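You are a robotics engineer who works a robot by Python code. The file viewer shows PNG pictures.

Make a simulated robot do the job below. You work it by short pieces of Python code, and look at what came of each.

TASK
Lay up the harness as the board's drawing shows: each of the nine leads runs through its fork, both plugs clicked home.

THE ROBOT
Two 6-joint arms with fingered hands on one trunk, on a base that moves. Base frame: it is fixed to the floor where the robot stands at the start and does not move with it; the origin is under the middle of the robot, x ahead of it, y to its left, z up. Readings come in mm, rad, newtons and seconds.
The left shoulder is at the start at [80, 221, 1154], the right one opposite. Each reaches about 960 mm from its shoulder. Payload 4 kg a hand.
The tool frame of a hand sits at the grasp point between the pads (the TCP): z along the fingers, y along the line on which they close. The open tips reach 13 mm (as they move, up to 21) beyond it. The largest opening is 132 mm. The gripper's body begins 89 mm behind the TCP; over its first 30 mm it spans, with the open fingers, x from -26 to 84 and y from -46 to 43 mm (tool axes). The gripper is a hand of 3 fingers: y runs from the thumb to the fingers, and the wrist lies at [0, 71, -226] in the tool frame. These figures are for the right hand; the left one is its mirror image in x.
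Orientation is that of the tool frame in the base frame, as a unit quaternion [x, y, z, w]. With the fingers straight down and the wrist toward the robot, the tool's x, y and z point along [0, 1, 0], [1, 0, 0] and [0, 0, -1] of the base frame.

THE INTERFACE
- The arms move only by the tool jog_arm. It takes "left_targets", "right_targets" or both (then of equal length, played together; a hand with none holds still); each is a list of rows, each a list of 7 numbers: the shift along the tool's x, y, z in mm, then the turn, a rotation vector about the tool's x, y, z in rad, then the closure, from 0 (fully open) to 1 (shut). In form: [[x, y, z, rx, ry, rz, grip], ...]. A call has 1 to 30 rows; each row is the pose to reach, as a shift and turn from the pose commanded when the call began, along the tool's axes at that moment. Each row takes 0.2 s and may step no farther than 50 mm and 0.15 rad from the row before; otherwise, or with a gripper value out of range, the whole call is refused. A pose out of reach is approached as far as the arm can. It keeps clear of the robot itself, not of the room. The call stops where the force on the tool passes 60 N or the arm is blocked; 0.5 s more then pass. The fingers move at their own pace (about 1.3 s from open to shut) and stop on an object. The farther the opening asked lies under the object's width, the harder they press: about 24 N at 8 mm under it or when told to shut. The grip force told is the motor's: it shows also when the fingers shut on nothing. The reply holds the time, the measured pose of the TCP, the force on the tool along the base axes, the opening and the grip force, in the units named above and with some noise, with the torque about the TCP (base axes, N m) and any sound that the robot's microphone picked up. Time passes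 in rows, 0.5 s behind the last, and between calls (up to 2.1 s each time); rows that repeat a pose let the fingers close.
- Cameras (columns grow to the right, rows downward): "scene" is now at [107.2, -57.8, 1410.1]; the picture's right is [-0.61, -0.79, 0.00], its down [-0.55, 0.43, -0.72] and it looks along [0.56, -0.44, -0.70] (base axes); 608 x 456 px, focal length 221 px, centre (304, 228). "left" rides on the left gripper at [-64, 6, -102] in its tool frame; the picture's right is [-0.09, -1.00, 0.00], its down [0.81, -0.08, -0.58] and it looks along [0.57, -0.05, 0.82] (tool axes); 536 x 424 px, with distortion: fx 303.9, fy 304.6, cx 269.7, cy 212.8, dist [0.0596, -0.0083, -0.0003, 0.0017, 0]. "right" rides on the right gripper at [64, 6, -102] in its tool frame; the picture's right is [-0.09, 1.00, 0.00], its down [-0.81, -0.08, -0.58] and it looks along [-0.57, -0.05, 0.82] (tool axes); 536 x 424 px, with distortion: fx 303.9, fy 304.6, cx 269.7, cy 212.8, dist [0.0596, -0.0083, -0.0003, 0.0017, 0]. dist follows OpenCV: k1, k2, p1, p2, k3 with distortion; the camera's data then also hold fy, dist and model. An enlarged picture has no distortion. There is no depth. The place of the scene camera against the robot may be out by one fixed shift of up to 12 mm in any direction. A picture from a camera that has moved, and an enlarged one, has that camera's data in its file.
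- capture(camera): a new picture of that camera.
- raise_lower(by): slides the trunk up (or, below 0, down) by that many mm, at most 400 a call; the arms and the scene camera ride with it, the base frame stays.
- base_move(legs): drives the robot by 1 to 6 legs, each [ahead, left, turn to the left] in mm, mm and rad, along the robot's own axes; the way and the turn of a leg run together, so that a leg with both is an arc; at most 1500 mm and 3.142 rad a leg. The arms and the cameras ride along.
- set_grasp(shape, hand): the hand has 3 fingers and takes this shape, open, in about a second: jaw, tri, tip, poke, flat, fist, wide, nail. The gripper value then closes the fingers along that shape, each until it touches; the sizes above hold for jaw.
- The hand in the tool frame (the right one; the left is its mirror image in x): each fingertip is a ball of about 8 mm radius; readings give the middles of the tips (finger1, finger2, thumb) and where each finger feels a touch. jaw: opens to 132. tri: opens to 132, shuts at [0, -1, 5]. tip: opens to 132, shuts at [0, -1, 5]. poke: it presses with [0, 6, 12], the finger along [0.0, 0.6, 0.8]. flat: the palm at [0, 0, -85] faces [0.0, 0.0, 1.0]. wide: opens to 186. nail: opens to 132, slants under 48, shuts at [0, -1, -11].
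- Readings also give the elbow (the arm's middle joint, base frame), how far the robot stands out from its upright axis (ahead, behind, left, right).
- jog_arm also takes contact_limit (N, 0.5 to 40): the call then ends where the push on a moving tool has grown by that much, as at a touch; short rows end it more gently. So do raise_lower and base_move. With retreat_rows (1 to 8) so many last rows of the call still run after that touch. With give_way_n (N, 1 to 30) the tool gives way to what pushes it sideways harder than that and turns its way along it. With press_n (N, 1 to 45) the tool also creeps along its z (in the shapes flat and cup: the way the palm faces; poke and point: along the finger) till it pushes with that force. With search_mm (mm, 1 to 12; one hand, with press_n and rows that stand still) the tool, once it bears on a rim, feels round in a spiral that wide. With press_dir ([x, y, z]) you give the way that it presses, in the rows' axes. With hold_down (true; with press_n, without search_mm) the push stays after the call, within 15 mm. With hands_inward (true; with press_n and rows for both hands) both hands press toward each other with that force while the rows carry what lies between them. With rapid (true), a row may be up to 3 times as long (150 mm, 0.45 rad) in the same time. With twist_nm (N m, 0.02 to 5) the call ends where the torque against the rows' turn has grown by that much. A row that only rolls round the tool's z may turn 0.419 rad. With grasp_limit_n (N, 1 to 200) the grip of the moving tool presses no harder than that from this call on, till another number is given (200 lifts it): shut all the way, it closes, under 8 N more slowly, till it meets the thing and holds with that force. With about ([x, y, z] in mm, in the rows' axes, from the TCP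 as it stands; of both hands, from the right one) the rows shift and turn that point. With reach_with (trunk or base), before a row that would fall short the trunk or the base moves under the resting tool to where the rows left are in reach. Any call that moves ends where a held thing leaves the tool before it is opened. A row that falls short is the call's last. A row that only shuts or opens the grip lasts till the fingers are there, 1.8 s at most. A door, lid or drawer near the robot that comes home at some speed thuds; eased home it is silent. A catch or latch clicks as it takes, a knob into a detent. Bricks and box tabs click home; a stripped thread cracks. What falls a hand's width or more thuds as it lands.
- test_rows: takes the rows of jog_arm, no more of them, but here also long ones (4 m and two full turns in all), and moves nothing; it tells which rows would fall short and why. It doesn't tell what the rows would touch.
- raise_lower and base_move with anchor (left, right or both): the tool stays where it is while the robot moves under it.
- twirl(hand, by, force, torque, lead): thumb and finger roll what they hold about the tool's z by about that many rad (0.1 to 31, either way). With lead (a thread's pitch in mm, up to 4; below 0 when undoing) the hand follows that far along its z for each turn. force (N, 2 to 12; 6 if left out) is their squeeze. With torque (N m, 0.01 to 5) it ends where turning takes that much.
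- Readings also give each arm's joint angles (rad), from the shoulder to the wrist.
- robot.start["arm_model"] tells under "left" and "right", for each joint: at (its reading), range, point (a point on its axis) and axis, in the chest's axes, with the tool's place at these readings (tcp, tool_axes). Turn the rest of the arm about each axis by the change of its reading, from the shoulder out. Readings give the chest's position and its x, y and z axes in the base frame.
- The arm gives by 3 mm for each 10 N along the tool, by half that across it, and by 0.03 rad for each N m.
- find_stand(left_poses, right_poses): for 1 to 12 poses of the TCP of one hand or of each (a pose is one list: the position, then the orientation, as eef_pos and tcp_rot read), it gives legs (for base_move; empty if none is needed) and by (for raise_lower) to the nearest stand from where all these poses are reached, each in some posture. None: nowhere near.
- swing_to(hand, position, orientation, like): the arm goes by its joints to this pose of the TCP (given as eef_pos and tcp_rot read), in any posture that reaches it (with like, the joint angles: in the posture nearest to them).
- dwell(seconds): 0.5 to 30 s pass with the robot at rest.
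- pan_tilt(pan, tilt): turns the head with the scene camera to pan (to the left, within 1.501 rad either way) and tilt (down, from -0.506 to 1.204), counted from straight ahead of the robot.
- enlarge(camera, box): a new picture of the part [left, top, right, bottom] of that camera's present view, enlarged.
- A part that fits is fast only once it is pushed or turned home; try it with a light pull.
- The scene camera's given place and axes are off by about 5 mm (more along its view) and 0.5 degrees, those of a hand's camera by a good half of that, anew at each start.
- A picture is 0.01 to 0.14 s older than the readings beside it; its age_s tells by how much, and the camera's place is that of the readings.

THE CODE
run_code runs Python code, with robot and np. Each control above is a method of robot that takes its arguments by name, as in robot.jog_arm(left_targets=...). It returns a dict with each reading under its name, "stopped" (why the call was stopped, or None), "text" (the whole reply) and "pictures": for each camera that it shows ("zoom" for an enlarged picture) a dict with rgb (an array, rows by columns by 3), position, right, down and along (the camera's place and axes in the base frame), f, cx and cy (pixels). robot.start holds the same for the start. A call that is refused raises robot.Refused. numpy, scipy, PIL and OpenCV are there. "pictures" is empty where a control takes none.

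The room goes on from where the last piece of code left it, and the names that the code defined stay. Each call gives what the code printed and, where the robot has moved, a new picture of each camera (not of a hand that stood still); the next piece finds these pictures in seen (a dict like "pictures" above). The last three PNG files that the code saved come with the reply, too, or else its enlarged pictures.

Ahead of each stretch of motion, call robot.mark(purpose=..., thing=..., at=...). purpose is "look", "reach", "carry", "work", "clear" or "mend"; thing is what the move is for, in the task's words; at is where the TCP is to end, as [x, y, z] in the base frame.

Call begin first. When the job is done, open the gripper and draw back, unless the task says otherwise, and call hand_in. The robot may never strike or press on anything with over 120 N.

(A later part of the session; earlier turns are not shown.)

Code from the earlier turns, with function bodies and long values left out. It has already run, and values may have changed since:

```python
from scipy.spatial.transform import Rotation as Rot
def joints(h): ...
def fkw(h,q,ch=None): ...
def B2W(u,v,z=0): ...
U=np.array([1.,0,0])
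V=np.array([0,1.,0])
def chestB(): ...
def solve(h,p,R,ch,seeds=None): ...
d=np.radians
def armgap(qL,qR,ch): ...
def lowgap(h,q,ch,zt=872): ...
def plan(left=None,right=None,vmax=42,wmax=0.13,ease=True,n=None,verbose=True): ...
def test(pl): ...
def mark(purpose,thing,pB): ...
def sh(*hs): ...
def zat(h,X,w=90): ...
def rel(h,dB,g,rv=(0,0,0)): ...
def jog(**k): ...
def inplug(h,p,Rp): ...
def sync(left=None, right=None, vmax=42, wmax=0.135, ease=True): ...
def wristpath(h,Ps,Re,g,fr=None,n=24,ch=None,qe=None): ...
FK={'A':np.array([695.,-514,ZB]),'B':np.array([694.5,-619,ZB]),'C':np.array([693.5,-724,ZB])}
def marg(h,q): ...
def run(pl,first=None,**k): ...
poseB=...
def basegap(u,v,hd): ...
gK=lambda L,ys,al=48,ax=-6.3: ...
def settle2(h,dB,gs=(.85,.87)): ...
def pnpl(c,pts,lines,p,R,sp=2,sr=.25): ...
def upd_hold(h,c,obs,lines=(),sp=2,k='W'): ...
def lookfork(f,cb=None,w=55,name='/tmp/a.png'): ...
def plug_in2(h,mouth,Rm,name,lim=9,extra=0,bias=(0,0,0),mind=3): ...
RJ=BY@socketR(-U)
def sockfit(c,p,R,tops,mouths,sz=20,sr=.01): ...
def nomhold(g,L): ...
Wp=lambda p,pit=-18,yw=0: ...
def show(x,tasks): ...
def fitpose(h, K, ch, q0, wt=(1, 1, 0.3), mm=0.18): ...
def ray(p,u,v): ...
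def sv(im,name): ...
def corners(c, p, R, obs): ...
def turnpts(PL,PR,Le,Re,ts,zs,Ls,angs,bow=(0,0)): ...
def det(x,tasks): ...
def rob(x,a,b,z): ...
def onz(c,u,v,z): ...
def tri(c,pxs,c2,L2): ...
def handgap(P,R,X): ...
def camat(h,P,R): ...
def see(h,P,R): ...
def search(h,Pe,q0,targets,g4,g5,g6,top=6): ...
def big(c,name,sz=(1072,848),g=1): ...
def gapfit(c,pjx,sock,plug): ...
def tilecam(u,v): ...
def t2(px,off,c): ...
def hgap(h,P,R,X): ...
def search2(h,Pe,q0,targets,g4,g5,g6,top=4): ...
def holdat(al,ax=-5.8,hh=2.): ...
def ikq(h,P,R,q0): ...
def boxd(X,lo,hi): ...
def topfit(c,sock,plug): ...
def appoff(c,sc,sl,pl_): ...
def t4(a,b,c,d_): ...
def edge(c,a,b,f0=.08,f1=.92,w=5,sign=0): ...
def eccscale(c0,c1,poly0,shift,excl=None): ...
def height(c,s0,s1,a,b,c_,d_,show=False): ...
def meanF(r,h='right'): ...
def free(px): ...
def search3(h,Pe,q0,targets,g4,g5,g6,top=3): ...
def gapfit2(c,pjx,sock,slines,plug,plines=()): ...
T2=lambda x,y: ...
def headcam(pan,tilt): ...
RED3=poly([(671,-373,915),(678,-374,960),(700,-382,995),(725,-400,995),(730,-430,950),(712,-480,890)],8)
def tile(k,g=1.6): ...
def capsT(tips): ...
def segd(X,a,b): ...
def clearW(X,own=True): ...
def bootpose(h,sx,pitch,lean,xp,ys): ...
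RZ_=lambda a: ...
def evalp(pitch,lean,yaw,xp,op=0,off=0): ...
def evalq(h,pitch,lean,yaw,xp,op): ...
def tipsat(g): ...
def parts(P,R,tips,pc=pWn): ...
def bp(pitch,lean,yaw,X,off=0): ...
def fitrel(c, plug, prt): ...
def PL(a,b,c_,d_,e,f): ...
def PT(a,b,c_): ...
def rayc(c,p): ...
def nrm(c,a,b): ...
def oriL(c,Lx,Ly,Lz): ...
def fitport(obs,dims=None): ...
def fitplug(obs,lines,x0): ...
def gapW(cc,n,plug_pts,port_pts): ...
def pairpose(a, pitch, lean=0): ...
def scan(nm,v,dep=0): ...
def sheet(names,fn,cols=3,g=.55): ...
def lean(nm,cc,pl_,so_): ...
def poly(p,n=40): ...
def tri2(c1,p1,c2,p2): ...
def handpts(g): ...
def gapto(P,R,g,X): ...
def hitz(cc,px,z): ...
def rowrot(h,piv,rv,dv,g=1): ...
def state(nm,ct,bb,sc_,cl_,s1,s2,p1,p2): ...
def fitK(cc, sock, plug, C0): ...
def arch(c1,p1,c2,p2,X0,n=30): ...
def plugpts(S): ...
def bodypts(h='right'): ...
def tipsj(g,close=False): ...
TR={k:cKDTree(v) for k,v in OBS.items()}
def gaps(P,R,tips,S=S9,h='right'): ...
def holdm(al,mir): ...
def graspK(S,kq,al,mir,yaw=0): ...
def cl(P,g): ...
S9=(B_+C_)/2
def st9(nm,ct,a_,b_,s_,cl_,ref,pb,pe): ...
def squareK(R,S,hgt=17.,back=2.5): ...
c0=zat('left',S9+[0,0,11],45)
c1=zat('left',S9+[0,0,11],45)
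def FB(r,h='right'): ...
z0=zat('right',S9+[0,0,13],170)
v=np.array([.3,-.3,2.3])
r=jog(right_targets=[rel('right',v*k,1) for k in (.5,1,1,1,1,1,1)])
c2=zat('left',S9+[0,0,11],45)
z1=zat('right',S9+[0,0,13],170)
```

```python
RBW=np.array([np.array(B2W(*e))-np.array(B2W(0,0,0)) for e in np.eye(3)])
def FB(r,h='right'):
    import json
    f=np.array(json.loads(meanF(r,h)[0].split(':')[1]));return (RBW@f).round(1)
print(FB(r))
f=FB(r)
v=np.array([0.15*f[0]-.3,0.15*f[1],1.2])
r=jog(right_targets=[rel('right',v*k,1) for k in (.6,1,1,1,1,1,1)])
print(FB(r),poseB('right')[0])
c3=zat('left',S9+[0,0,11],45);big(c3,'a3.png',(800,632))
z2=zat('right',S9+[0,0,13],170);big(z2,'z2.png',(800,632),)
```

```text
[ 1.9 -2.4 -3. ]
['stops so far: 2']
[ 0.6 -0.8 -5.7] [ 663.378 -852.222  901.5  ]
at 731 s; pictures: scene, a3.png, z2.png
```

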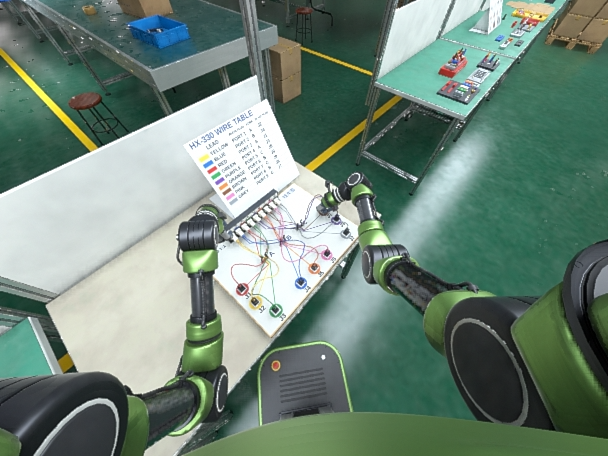

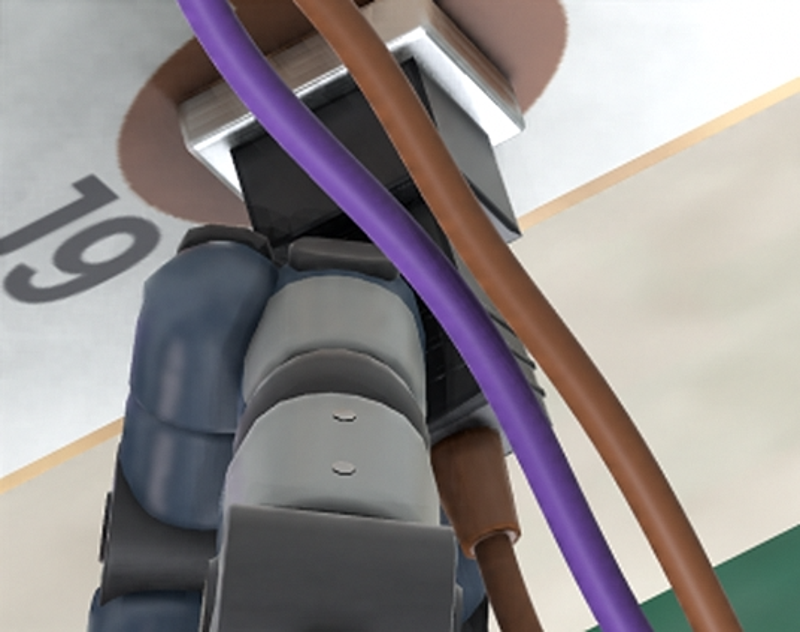

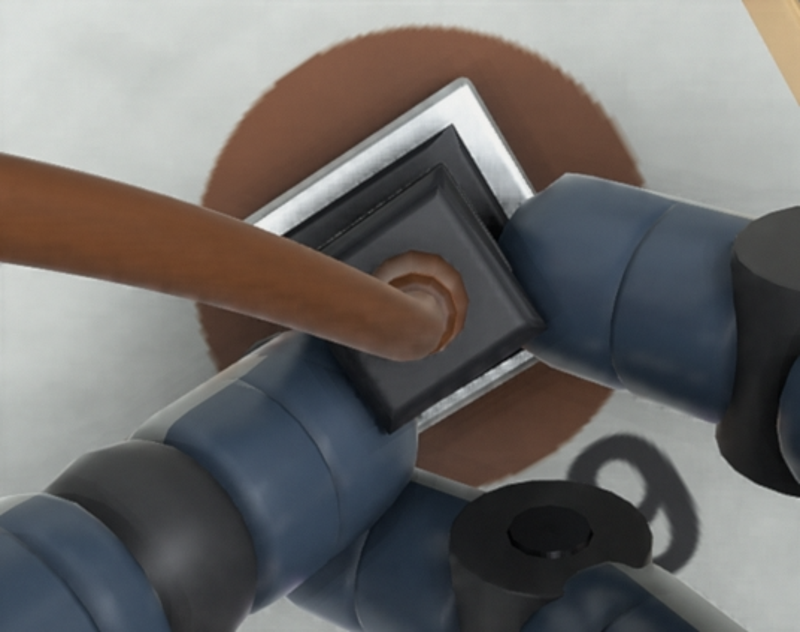

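```python
mark('work',"brown lead's black plug in J9",poseB('right')[0]+[0,0,-1])
v=np.array([1.,0,-9.])
r=jog(right_targets=[rel('right',v*k,1) for k in (.3,.6,.85,1,1,1)])
print(FB(r),poseB('right')[0])
c4=zat('left',S9+[0,0,11],45);big(c4,'a4.png',(800,632))
P,R=poseB('right')
for off,g in [((0,0,0),.78),((-4,-4,16),.76),((-6,-6,36),.72),((-12,-9,62),.68),((-17,-12,92),.68),((-48,-12,110),.68)]:
    print(off,{k:round(float(x),1) for k,x in gaps(P+np.array(off),R,tipsj(g),S9).items()})
print(TR.keys())
```

```text
['stops so far: 2']
[-2.2 -0.6  6.4] [ 663.193 -851.965  900.8  ]
(0, 0, 0) {'purple': -3.7, 'brown': 13.8, 'grey': 41.6, 'plugs': 17.1, 'board': 12.9, 'sock': 6.1}
(-4, -4, 16) {'purple': 4.5, 'brown': 12.6, 'grey': 50.3, 'plugs': 21.5, 'board': 28.8, 'sock': 19.7}
(-6, -6, 36) {'purple': 10.9, 'brown': 18.5, 'grey': 64.1, 'plugs': 29.5, 'board': 48.6, 'sock': 37.5}
(-12, -9, 62) {'purple': 6.2, 'brown': 20.5, 'grey': 83.3, 'plugs': 43.4, 'board': 74.3, 'sock': 64.2}
(-17, -12, 92) {'purple': 9.2, 'brown': 26.9, 'grey': 92.1, 'plugs': 65.3, 'board': 104.3, 'sock': 94.0}
(-48, -12, 110) {'purple': 39.2, 'brown': 61.2, 'grey': 79.6, 'plugs': 76.1, 'board': 122.3, 'sock': 118.9}
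dict_keys(['purple', 'brown', 'grey', 'plugs'])
at 732 s; pictures: scene, a4.png
```

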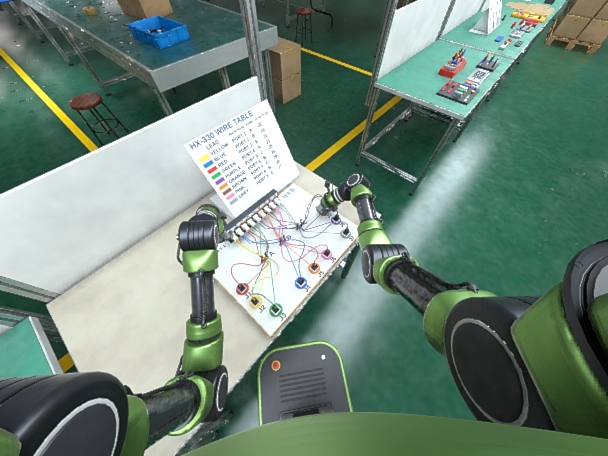

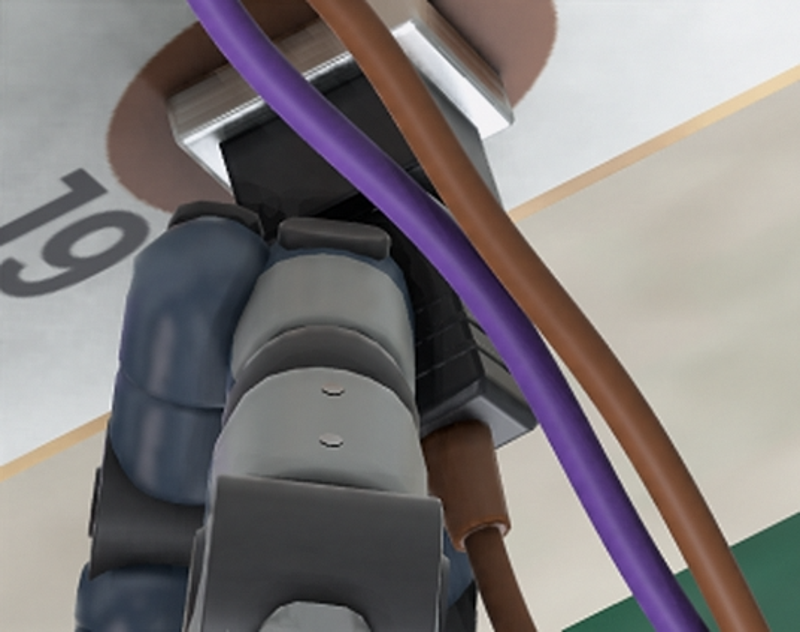

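```python
P,R=poseB('right')
mark('clear',"brown lead's black plug in J9",np.array([615,-864,1010]))
v=np.array([-1.,0,4.2])
r=jog(right_targets=[rel('right',v*.6,1),rel('right',v,1),rel('right',v,.78)])
print(poseB('right')[0],[l for l in r['text'].split('\n') if l.startswith(('right_contact','right_touch','right_grip_w'))])
P,R=poseB('right')
pl=plan(right=[(P+[-4,-4,16],R,.76),(P+[-6,-6,36],R,.72),(P+[-12,-9,62],R,.68),(P+[-19,-12,92],R,.68),(np.array([612,-864,1014.]),R,.68)],vmax=16)
print([round(float(min(gaps(p_,R_,tipsj(g_),S9).values())),1) for p_,R_,g_ in zip(*pl['right'])])
r=run(pl)
print(poseB('right')[0])
big(zat('left',S9+[0,0,11],60),'a5.png',(800,632))
big(zat('left',FK['C']+[0,0,25],200),'a6.png',(1072,848))
```

```text
['stops so far: 2']
[ 661.815 -849.879  899.7  ] ['right_contact_force: [0.5, -2.7, 0.9]', 'right_grip_width: 28.4', 'right_touch: [[8.4, 19.1, 4.9], -, -]']
right rows 10 ikerr 0.000 marg 0.20 dq 0.06 low 96 qend [ 0.21  0.47  1.38  0.88 -1.8   1.26]
armgap 326
[-0.9, 5.6, 10.4, 7.5, 1.4, 2.1, 14.4, 28.8, 39.1, 43.0]
['stops so far: 2']
[ 612.473 -862.944 1012.4  ]
at 736 s; pictures: scene, right, a5.png, a6.png
```

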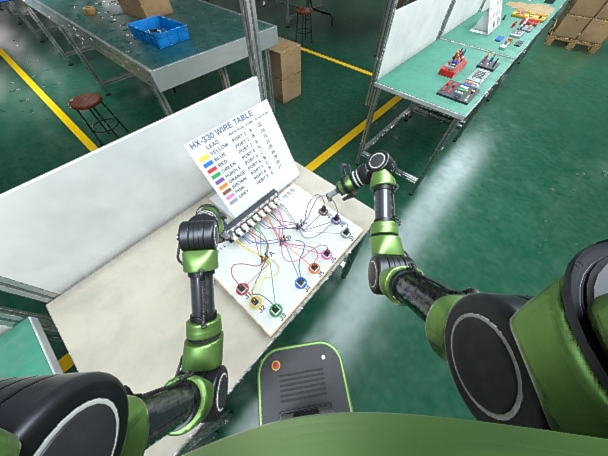

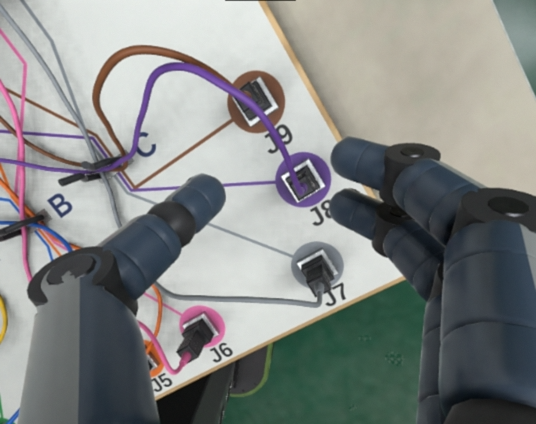

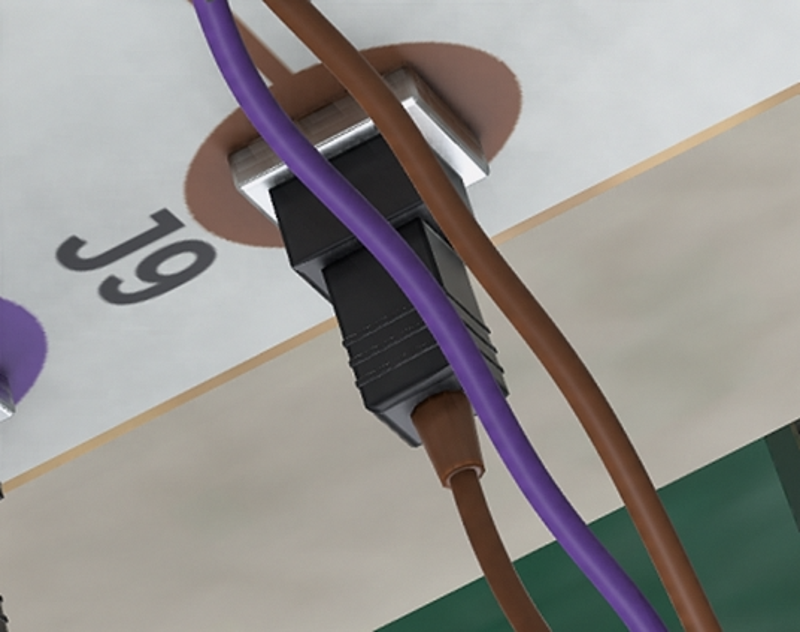

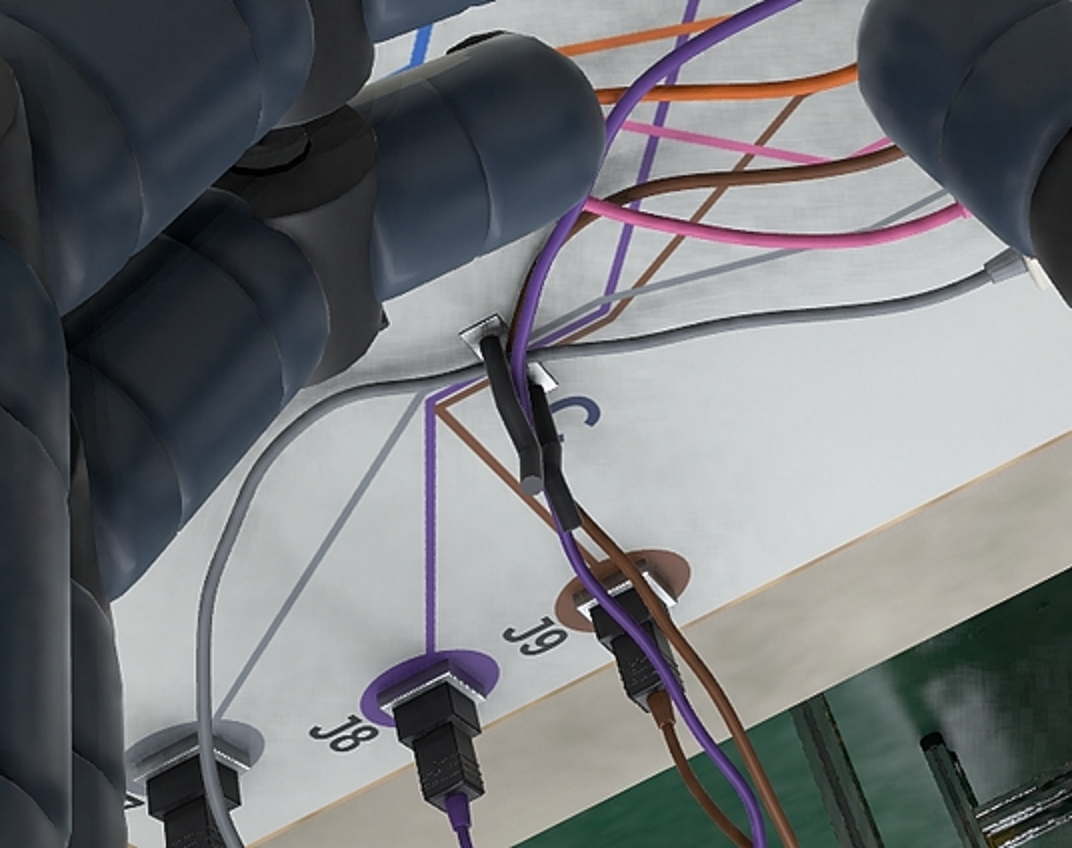

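```python
big(zat('left',FK['C']+[0,0,28],80),'f1.png',(1000,790),.8)
big(zat('right',FK['C']+[0,0,28],100),'f2.png',(1000,790),.8)
big(zat('scene',FK['C']+[0,0,28],45),'f3.png',(1000,750),.8)
print(FK)
```

```text
{'A': array([ 697., -514.,  868.]), 'B': array([ 697., -619.,  868.]), 'C': array([ 697., -724.,  868.])}
at 736 s; pictures: f1.png, f2.png, f3.png
```

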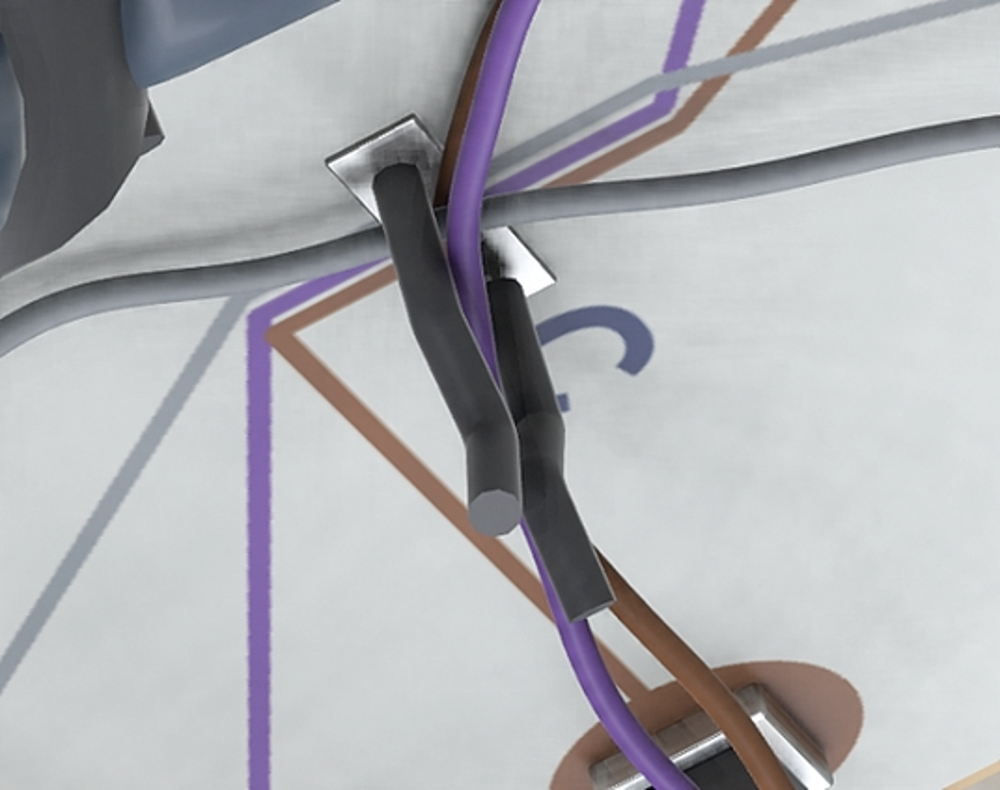

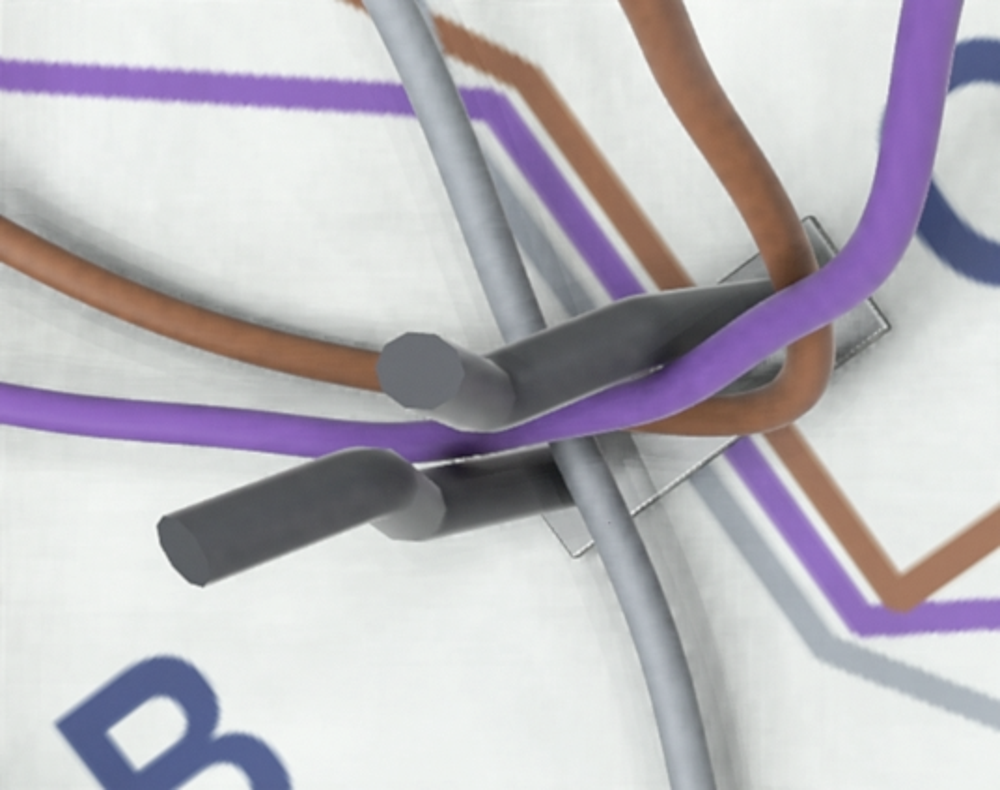

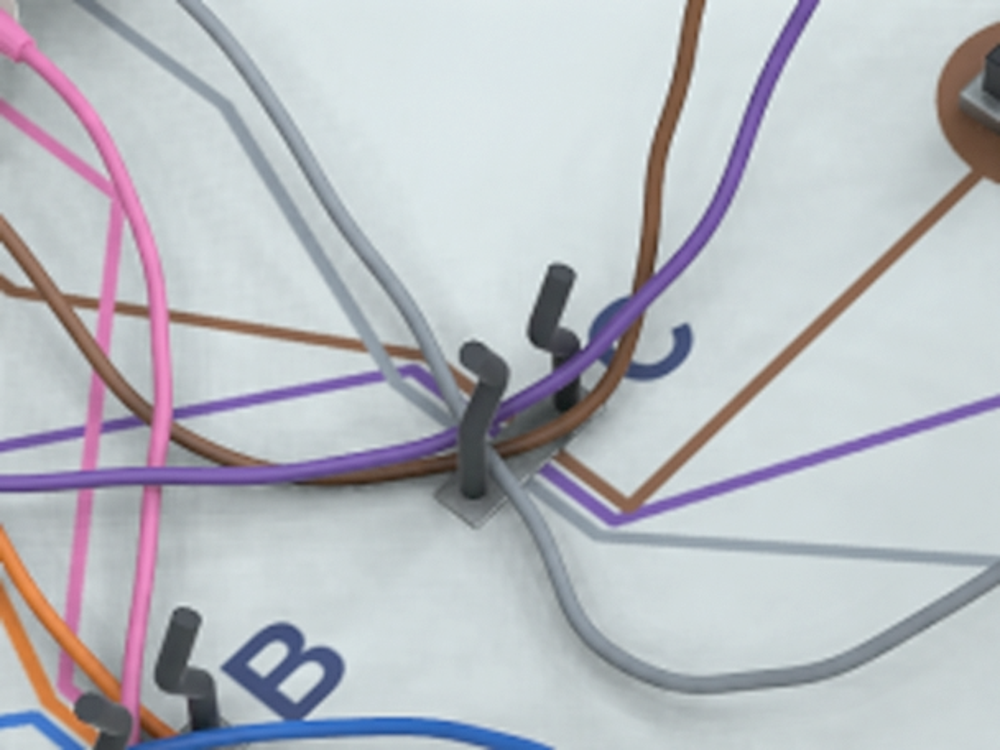

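```python
S1=np.array([670.,-373.,885.])
big(zat('scene',np.array([640,-420,900.]),100),'s1.png',(1200,900),.8)
print(poseB('left'),joints('left'),joints('right'),sh('left') if callable(sh) else sh)
P1,R1=graspK(S1,0,22,0);print(P1,R1)
print(np.array(RED3).round(0))
```

```text
t 736.4 left [ 794.7 -459.8 1065.4] F [ 0.4  0.1 -0.2] w 17.9 gf 0.1 tips [[-11.5, 17.0, 4.9], [11.8, 16.2, 5.4], [0.4, -19.1, 3.5]] []
(array([ 794.671, -459.795, 1065.4  ]), array([[-0.494, -0.841,  0.221],
       [-0.86 ,  0.435, -0.267],
       [ 0.128, -0.322, -0.938]])) [-0.089 -0.047  2.199 -0.183 -1.133 -2.813] [ 0.213  0.469  1.395  0.876 -1.803  1.265] None
[ 664.164 -364.629  903.904] [[ 0.814 -0.484  0.32 ]
 [-0.434 -0.874 -0.218]
 [ 0.386  0.039 -0.922]]
[[ 671. -373.  915.]
 [ 672. -373.  921.]
 [ 673. -373.  928.]
 [ 674. -373.  934.]
 [ 675. -374.  941.]
 [ 676. -374.  947.]
 [ 677. -374.  954.]
 [ 678. -374.  960.]
 [ 678. -374.  960.]
 [ 681. -375.  965.]
 [ 684. -376.  970.]
 [ 687. -377.  975.]
 [ 691. -379.  980.]
 [ 694. -380.  985.]
 [ 697. -381.  990.]
 [ 700. -382.  995.]
 [ 700. -382.  995.]
 [ 704. -385.  995.]
 [ 707. -387.  995.]
 [ 711. -390.  995.]
 [ 714. -392.  995.]
 [ 718. -395.  995.]
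 [ 721. -397.  995.]
 [ 725. -400.  995.]
 [ 725. -400.  995.]
 [ 726. -404.  989.]
 [ 726. -409.  982.]
 [ 727. -413.  976.]
 [ 728. -417.  969.]
 [ 729. -421.  963.]
 [ 729. -426.  956.]
 [ 730. -430.  950.]
 [ 730. -430.  950.]
 [ 727. -437.  941.]
 [ 725. -444.  933.]
 [ 722. -451.  924.]
 [ 720. -459.  916.]
 [ 717. -466.  907.]
 [ 715. -473.  899.]
 [ 712. -480.  890.]]
at 736 s; pictures: s1.png
```

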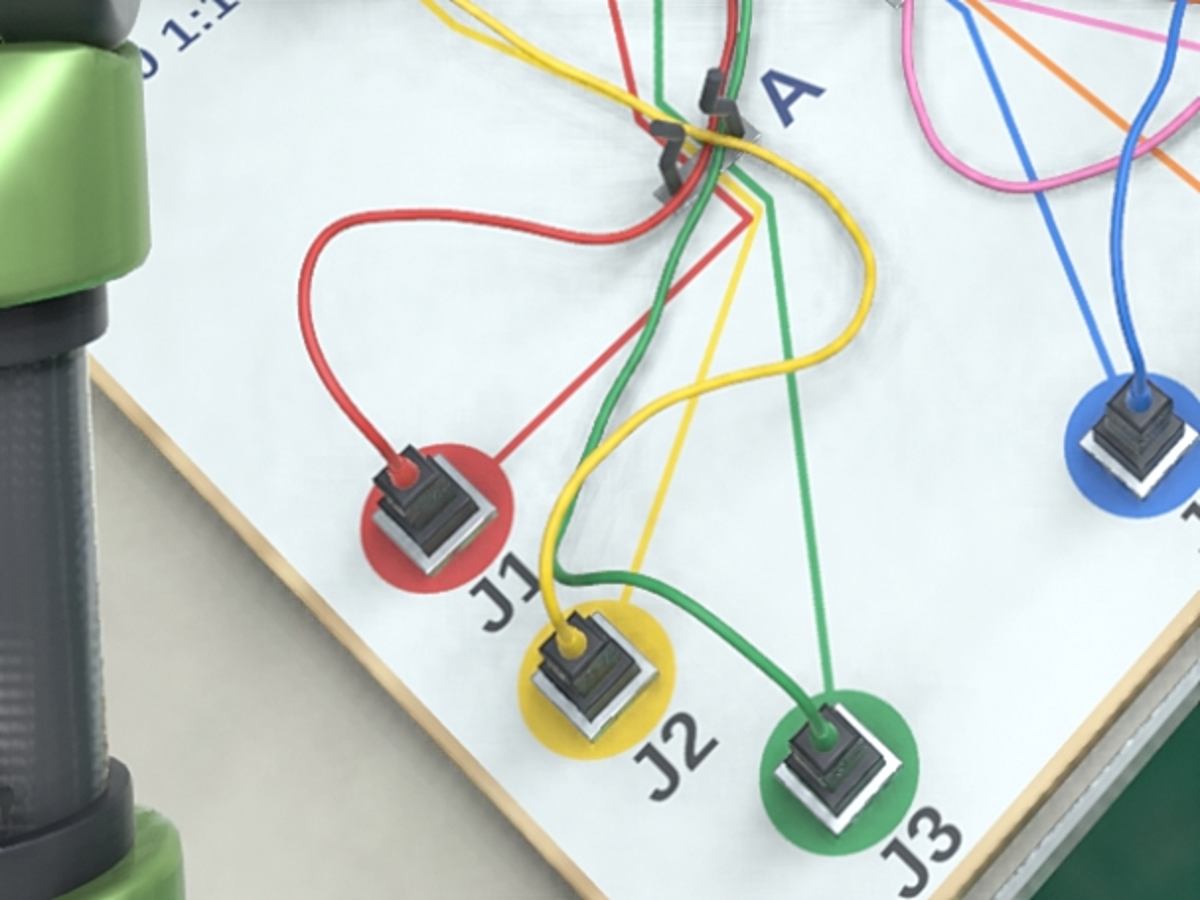

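```python
ch=chestB();print(ch[0])
qR,e=solve('right',P1,R1,ch);print('right',qR.round(2),e,marg('right',qR),lowgap('right',qR,ch))
qRh,e=solve('right',P1+[-30,0,140],R1,ch);print('right hi',qRh.round(2),e,marg('right',qRh))
def Rl(yaw,tilt=0,roll=0):
    # tool x toward heading yaw, z down, then tilted toward x by tilt, toward y by roll
    x=np.array([np.cos(yaw),np.sin(yaw),0]);z=np.array([0,0,-1.]);y=np.cross(z,x);R=np.c_[x,y,z]
    return R@Rot.from_rotvec([-roll,tilt,0]).as_matrix()
res=[]
qL0=joints('left')
for u in (780,810,840):
  for v in (-340,-300,-260,-220):
    for z in (970,1010):
      for roll in (-.3,0):
        p=np.array([u,v,z*1.]);yaw=np.arctan2(S1[1]-v,S1[0]-u-30)
        R=Rl(yaw,0,roll);q,e=ikq('left',p,R,qL0)
        if e>2e-3: continue
        res.append((u,v,z,roll,round(marg('left',q),2),round(lowgap('left',q,ch)),round(armgap(q,qR,ch)),round(armgap(q,qRh,ch)),q.round(2).tolist()))
for x in res: print(x)
```

```text
[ 253.187 -255.071 1475.3  ]
right [-0.94  0.05  1.67  0.3  -1.02  2.1 ] 1.784485388422641e-05 0.7136064676706 91.92450442766301
right hi [-0.96  0.06  2.07  0.24 -1.42  2.24] 5.911491225436597e-07 0.492880170520531
at 736 s; pictures: none, as the robot has not moved
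```

```python
print(robot.start['arm_model']['left'])
for u,v,z in [(810,-300,1000),(840,-260,1010),(850,-330,1000)]:
    p=np.array([u,v,z*1.])
    for yw in (-100,-120,-140,-160,-180):
        R=Rl(d(yw));q,e=ikq('left',p,R,qL0);print(u,v,z,yw,q.round(2),round(e,3),round(marg('left',q),2),round(armgap(q,qR,ch)))
```

```text
{'at': [0.29985, 0.25429, 0.0, 1.49802, -0.22707, -1.92073, -0.30107], 'range': [[-1.8675, 1.8675], [-1.15192, 2.16421], [0.0, 0.0], [0.03491, 2.56563], [-2.86234, 2.86234], [-2.00713, 2.00713], [-3.00197, 3.00197]], 'point': [[76.7, 221.2, 103.9], [77.0, 221.2, 0.3], [104.3, 229.5, -108.5], [203.1, 259.8, -352.8], [312.6, 293.6, -370.1], [531.0, 361.2, -327.6], [515.3, 371.7, -395.0]], 'axis': [[-0.0026, 0.0003, 1.0], [0.2953, -0.9554, 0.0011], [0.0, 0.0, 0.0], [0.2953, -0.9554, 0.0011], [-0.9392, -0.2905, -0.1829], [0.3271, -0.9189, -0.2203], [0.2243, -0.1509, 0.9628]], 'slides': [False, False, False, False, False, False, False], 'tcp': [570.5, 401.0, -557.3], 'tool_axes': [[-0.0402, 0.9857, 0.1639], [0.8901, -0.0392, 0.4541], [0.4541, 0.1641, -0.8757]]}
810 -300 1000 -100 [ 0.21 -0.09  2.15 -0.2  -1.39 -2.86] 0.0 0.14 57
810 -300 1000 -120 [ 0.29 -0.09  2.16  0.07 -1.37 -3.  ] 0.25 0.0 64
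810 -300 1000 -140 [ 0.36 -0.03  2.12  0.33 -1.47 -3.  ] 0.624 0.0 63
810 -300 1000 -160 [ 0.4   0.06  2.04  0.54 -1.62 -3.  ] 0.934 0.0 60
810 -300 1000 -180 [ 0.39  0.17  1.93  0.68 -1.79 -3.  ] 1.194 0.0 54
840 -260 1010 -100 [ 0.36 -0.05  2.14 -0.11 -1.4  -3.  ] 0.0 0.01 65
840 -260 1010 -120 [ 0.43 -0.03  2.13  0.17 -1.42 -3.  ] 0.379 0.0 72
840 -260 1010 -140 [ 0.49  0.04  2.08  0.41 -1.54 -3.  ] 0.726 0.0 77
840 -260 1010 -160 [ 0.52  0.14  1.99  0.59 -1.7  -3.  ] 1.014 0.0 81
840 -260 1010 -180 [ 0.5   0.24  1.87  0.72 -1.86 -3.  ] 1.263 0.0 79
850 -330 1000 -100 [ 0.19  0.04  2.01 -0.22 -1.38 -2.84] 0.0 0.16 30
850 -330 1000 -120 [ 0.26  0.03  2.02  0.05 -1.36 -3.  ] 0.222 0.0 39
850 -330 1000 -140 [ 0.32  0.09  1.98  0.31 -1.44 -3.  ] 0.597 0.0 46
850 -330 1000 -160 [ 0.36  0.18  1.9   0.52 -1.58 -3.  ] 0.92 0.0 53
850 -330 1000 -180 [ 0.36  0.28  1.77  0.66 -1.74 -3.  ] 1.197 0.0 56
at 736 s; pictures: none, as the robot has not moved
```

```python
rng=np.random.default_rng(0);res=[]
cp=np.array([-64,6,-102.]);cr=np.array([-.09,-1,0]);cd=np.array([.81,-.08,-.58]);ca=np.array([.57,-.05,.82])
X=S1+[0,0,3]
for i in range(9000):
    q=qL0+rng.uniform([0,-.3,-.5,-.8,-.8,-.05],[1.0,.6,.25,1.0,.6,1.0])
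    x,R,P=fkw('left',q,ch)
    if not(940<x[2]<1080 and x[0]<880): continue
    if x[1]<-400 or np.hypot(*(x[:2]-[715,-390]))<120: continue
    c=x+R@cp;w=R.T@(X-c);px=np.array([w@cr,w@cd])/(w@ca)*304+[270,213]
    if w@ca<0 or not(40<px[0]<496 and 30<px[1]<230): continue
    m=marg('left',q)
    if m<.12: continue
    ag=min(armgap(q,qR,ch),armgap(q,qRh,ch));lg=lowgap('left',q,ch)
    if ag<55 or lg<40: continue
    dv=X-c;el=np.degrees(np.arcsin(-dv[2]/np.linalg.norm(dv)));az=np.degrees(np.arctan2(-dv[1],-dv[0]))
    res.append((np.linalg.norm(dv)+3*el+.8*abs(az),x.round(0),px.round(0),round(np.linalg.norm(dv)),round(el),round(az),round(m,2),round(ag),round(lg),q.round(2)))
res.sort(key=lambda t:t[0])
for t in res[:15]: print(*t[1:])
print(len(res))
```

```text
[ 763. -274.  953.] [178.  64.] 248 31 71 0.39 85 120 [ 0.6  -0.15  2.02  0.16 -1.62 -2.19]
[ 778. -237.  942.] [201.  56.] 282 20 70 0.3 118 86 [ 0.83 -0.03  1.77  0.4  -1.71 -2.32]
[ 762. -224.  941.] [195. 193.] 298 25 64 0.22 93 110 [ 0.64  0.01  1.83  0.14 -1.79 -2.66]
[ 801. -263.  977.] [222. 113.] 305 26 52 0.2 98 126 [ 0.68  0.09  1.78  0.48 -1.72 -2.81]
[ 760. -221.  951.] [212. 145.] 302 23 68 0.22 110 109 [ 0.77 -0.02  1.84  0.29 -1.79 -2.55]
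[ 857. -263.  950.] [ 59. 106.] 310 27 47 0.42 75 135 [ 0.53  0.1   1.8   0.04 -1.52 -2.58]
[ 763. -268.  990.] [199.  85.] 278 34 67 0.43 89 150 [ 0.64 -0.17  2.13  0.28 -1.56 -2.51]
[ 756. -202.  940.] [102. 105.] 291 28 78 0.29 106 120 [ 0.68 -0.16  2.04 -0.07 -1.72 -2.16]
[ 804. -262.  967.] [118. 190.] 291 37 52 0.33 55 160 [ 0.38 -0.03  2.01 -0.15 -1.57 -2.67]
[ 780. -270.  995.] [220.  49.] 285 37 64 0.15 85 161 [ 0.6   0.    1.99  0.15 -1.85 -2.21]
[ 789. -196.  968.] [206.  43.] 327 23 71 0.16 125 116 [ 0.91  0.02  1.81  0.33 -1.85 -2.27]
[ 792. -226.  993.] [114. 109.] 314 29 69 0.17 128 144 [ 0.82 -0.3   2.2   0.46 -1.21 -2.82]
[ 824. -313. 1016.] [222.  86.] 317 36 36 0.19 61 182 [ 0.48  0.24  1.76  0.32 -1.82 -2.77]
[ 746. -176.  942.] [117. 140.] 317 25 80 0.27 115 119 [ 0.78 -0.16  2.04 -0.01 -1.74 -2.31]
[ 770. -217.  988.] [154. 111.] 314 28 73 0.21 123 143 [ 0.84 -0.28  2.2   0.4  -1.37 -2.72]
75
at 736 s; pictures: none, as the robot has not moved
```

```python
qLe=np.array([0.68,0.09,1.78,0.48,-1.72,-2.81]);xL,RLe,_=fkw('left',qLe,ch)
Ph=P1-125*R1[:,2];print(Ph,xL)
WL=wristpath('left',[[800,-385,1062],[801,-310,1030],xL],RLe,[.7,.55,.45],qe=qLe)
pr,Rr=poseB('right')
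WR=wristpath('right',[[603,-740,1052],[600,-580,1062],[608,-430,1056],Ph],R1,[.7,.72,.74,.76],qe=ikq('right',Ph,R1,qRh)[0])
pl=sync(left=WL,right=WR,vmax=42)
from scipy.spatial import cKDTree
tR=cKDTree(np.array(RED3))
print([round(float(min(tR.query(p_+Y@R_.T)[0].min()-r_ for Y,r_ in capsT(tipsj(g_))+bodypts('left')))) for p_,R_,g_ in zip(*pl['left'])])
print(pl['right'][0].round(0).tolist())
test(pl)
```

```text
[ 624.149 -337.348 1019.141] [ 798.539 -263.318  976.335]
left rows 15 ikerr 0.000 marg 0.19 dq 0.11 low 135 qend [ 0.68  0.09  1.78  0.48 -1.72 -2.81]
right rows 15 ikerr 0.000 marg 0.23 dq 0.21 low 217 qend [-1.04  0.03  2.03  0.19 -1.34  2.29]
armgap 67 at 14
dist [438. 403. 361. 320. 280. 241. 208. 194.]
[78, 73, 71, 68, 68, 70, 73, 78, 83, 89, 95, 103, 111, 117, 120]
[[610.0, -845.0, 1021.0], [607.0, -806.0, 1037.0], [604.0, -767.0, 1048.0], [603.0, -726.0, 1054.0], [601.0, -685.0, 1057.0], [601.0, -644.0, 1060.0], [600.0, -603.0, 1062.0], [600.0, -561.0, 1062.0], [602.0, -520.0, 1061.0], [604.0, -479.0, 1059.0], [607.0, -438.0, 1057.0], [612.0, -398.0, 1050.0], [618.0, -363.0, 1036.0], [622.0, -344.0, 1025.0], [624.0, -337.0, 1019.0]]
every row is in reach
at 736 s; pictures: scene
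```

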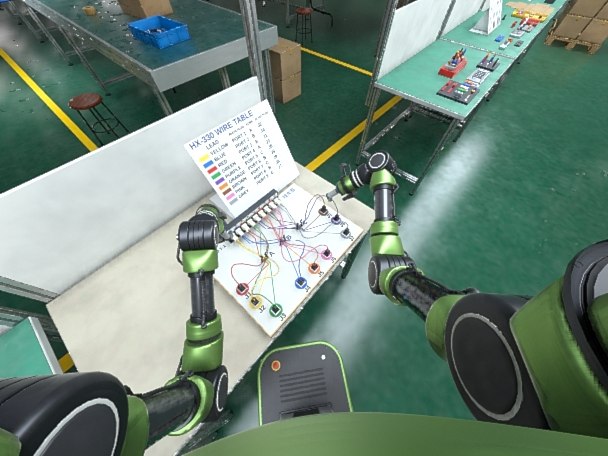

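```python
mark('reach',"red lead's black plug in J1",P1)
r=run(pl)
print(poseB('left')[0],poseB('right')[0])
big(zat('left',S1+[0,0,8],55),'l1.png',(1000,790),.7)
big(zat('right',S1+[0,0,13],140),'r1.png',(1000,790),.8)
```

```text
['stops so far: 2']
[ 799.516 -263.286  976.1  ] [ 625.045 -338.82  1018.6  ]
at 741 s; pictures: scene, right, left, l1.png, r1.png
```

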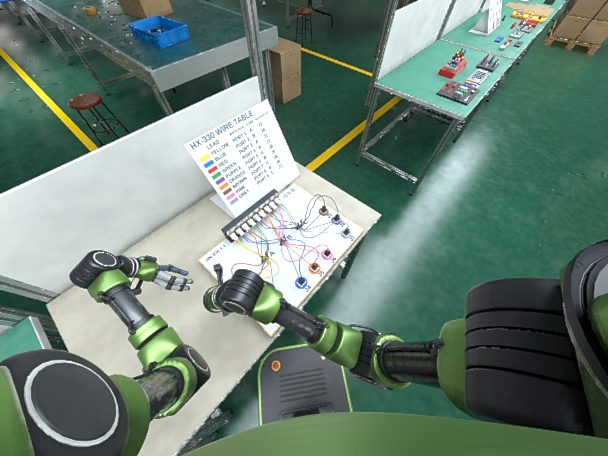

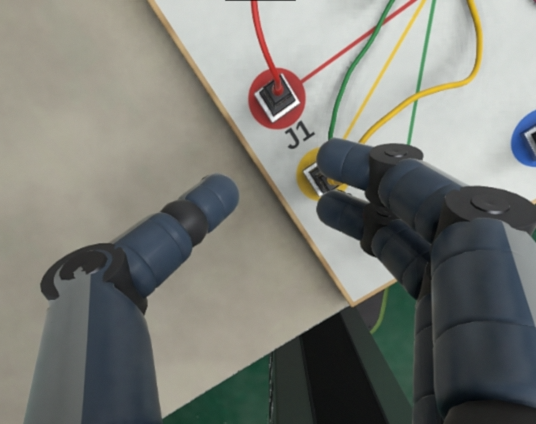

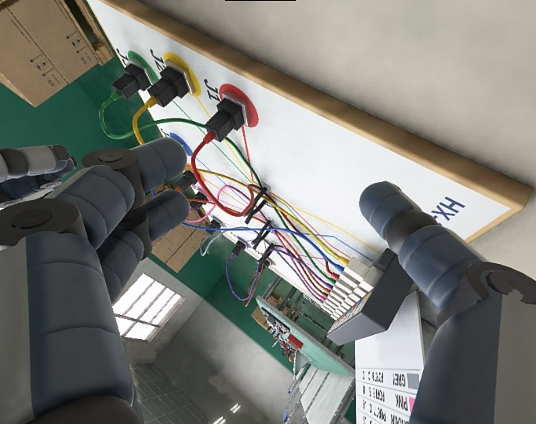

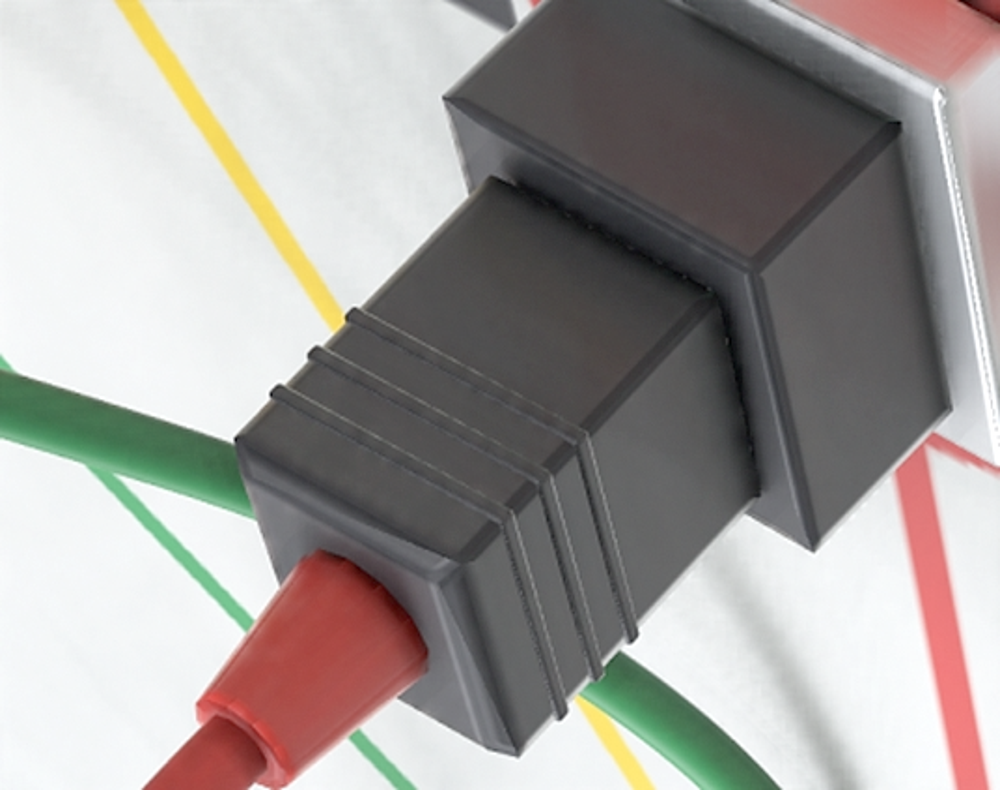

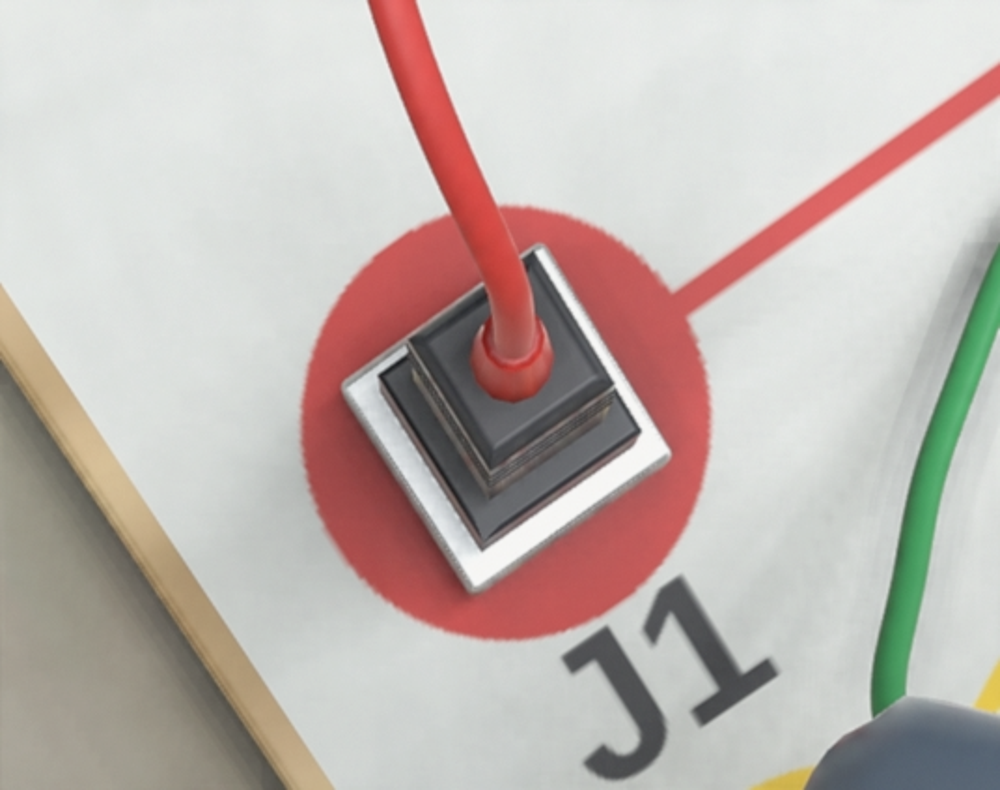

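```python
S2=np.array([596.,-373,885]);S3=np.array([521.,-403,885])
L1=zat('left',S1+[0,0,8],62);L2=zat('left',S2+[0,0,8],54);L3=zat('left',S3+[0,0,8],46)
big(L1,'l1.png',(1072,848),.6);big(L2,'l2.png',(1072,848),.6);big(L3,'l3.png',(1072,848),.6)
print(L1['position'])
```

```text
[ 838.14  -155.511 1020.018]
at 741 s; pictures: l1.png, l2.png, l3.png
```

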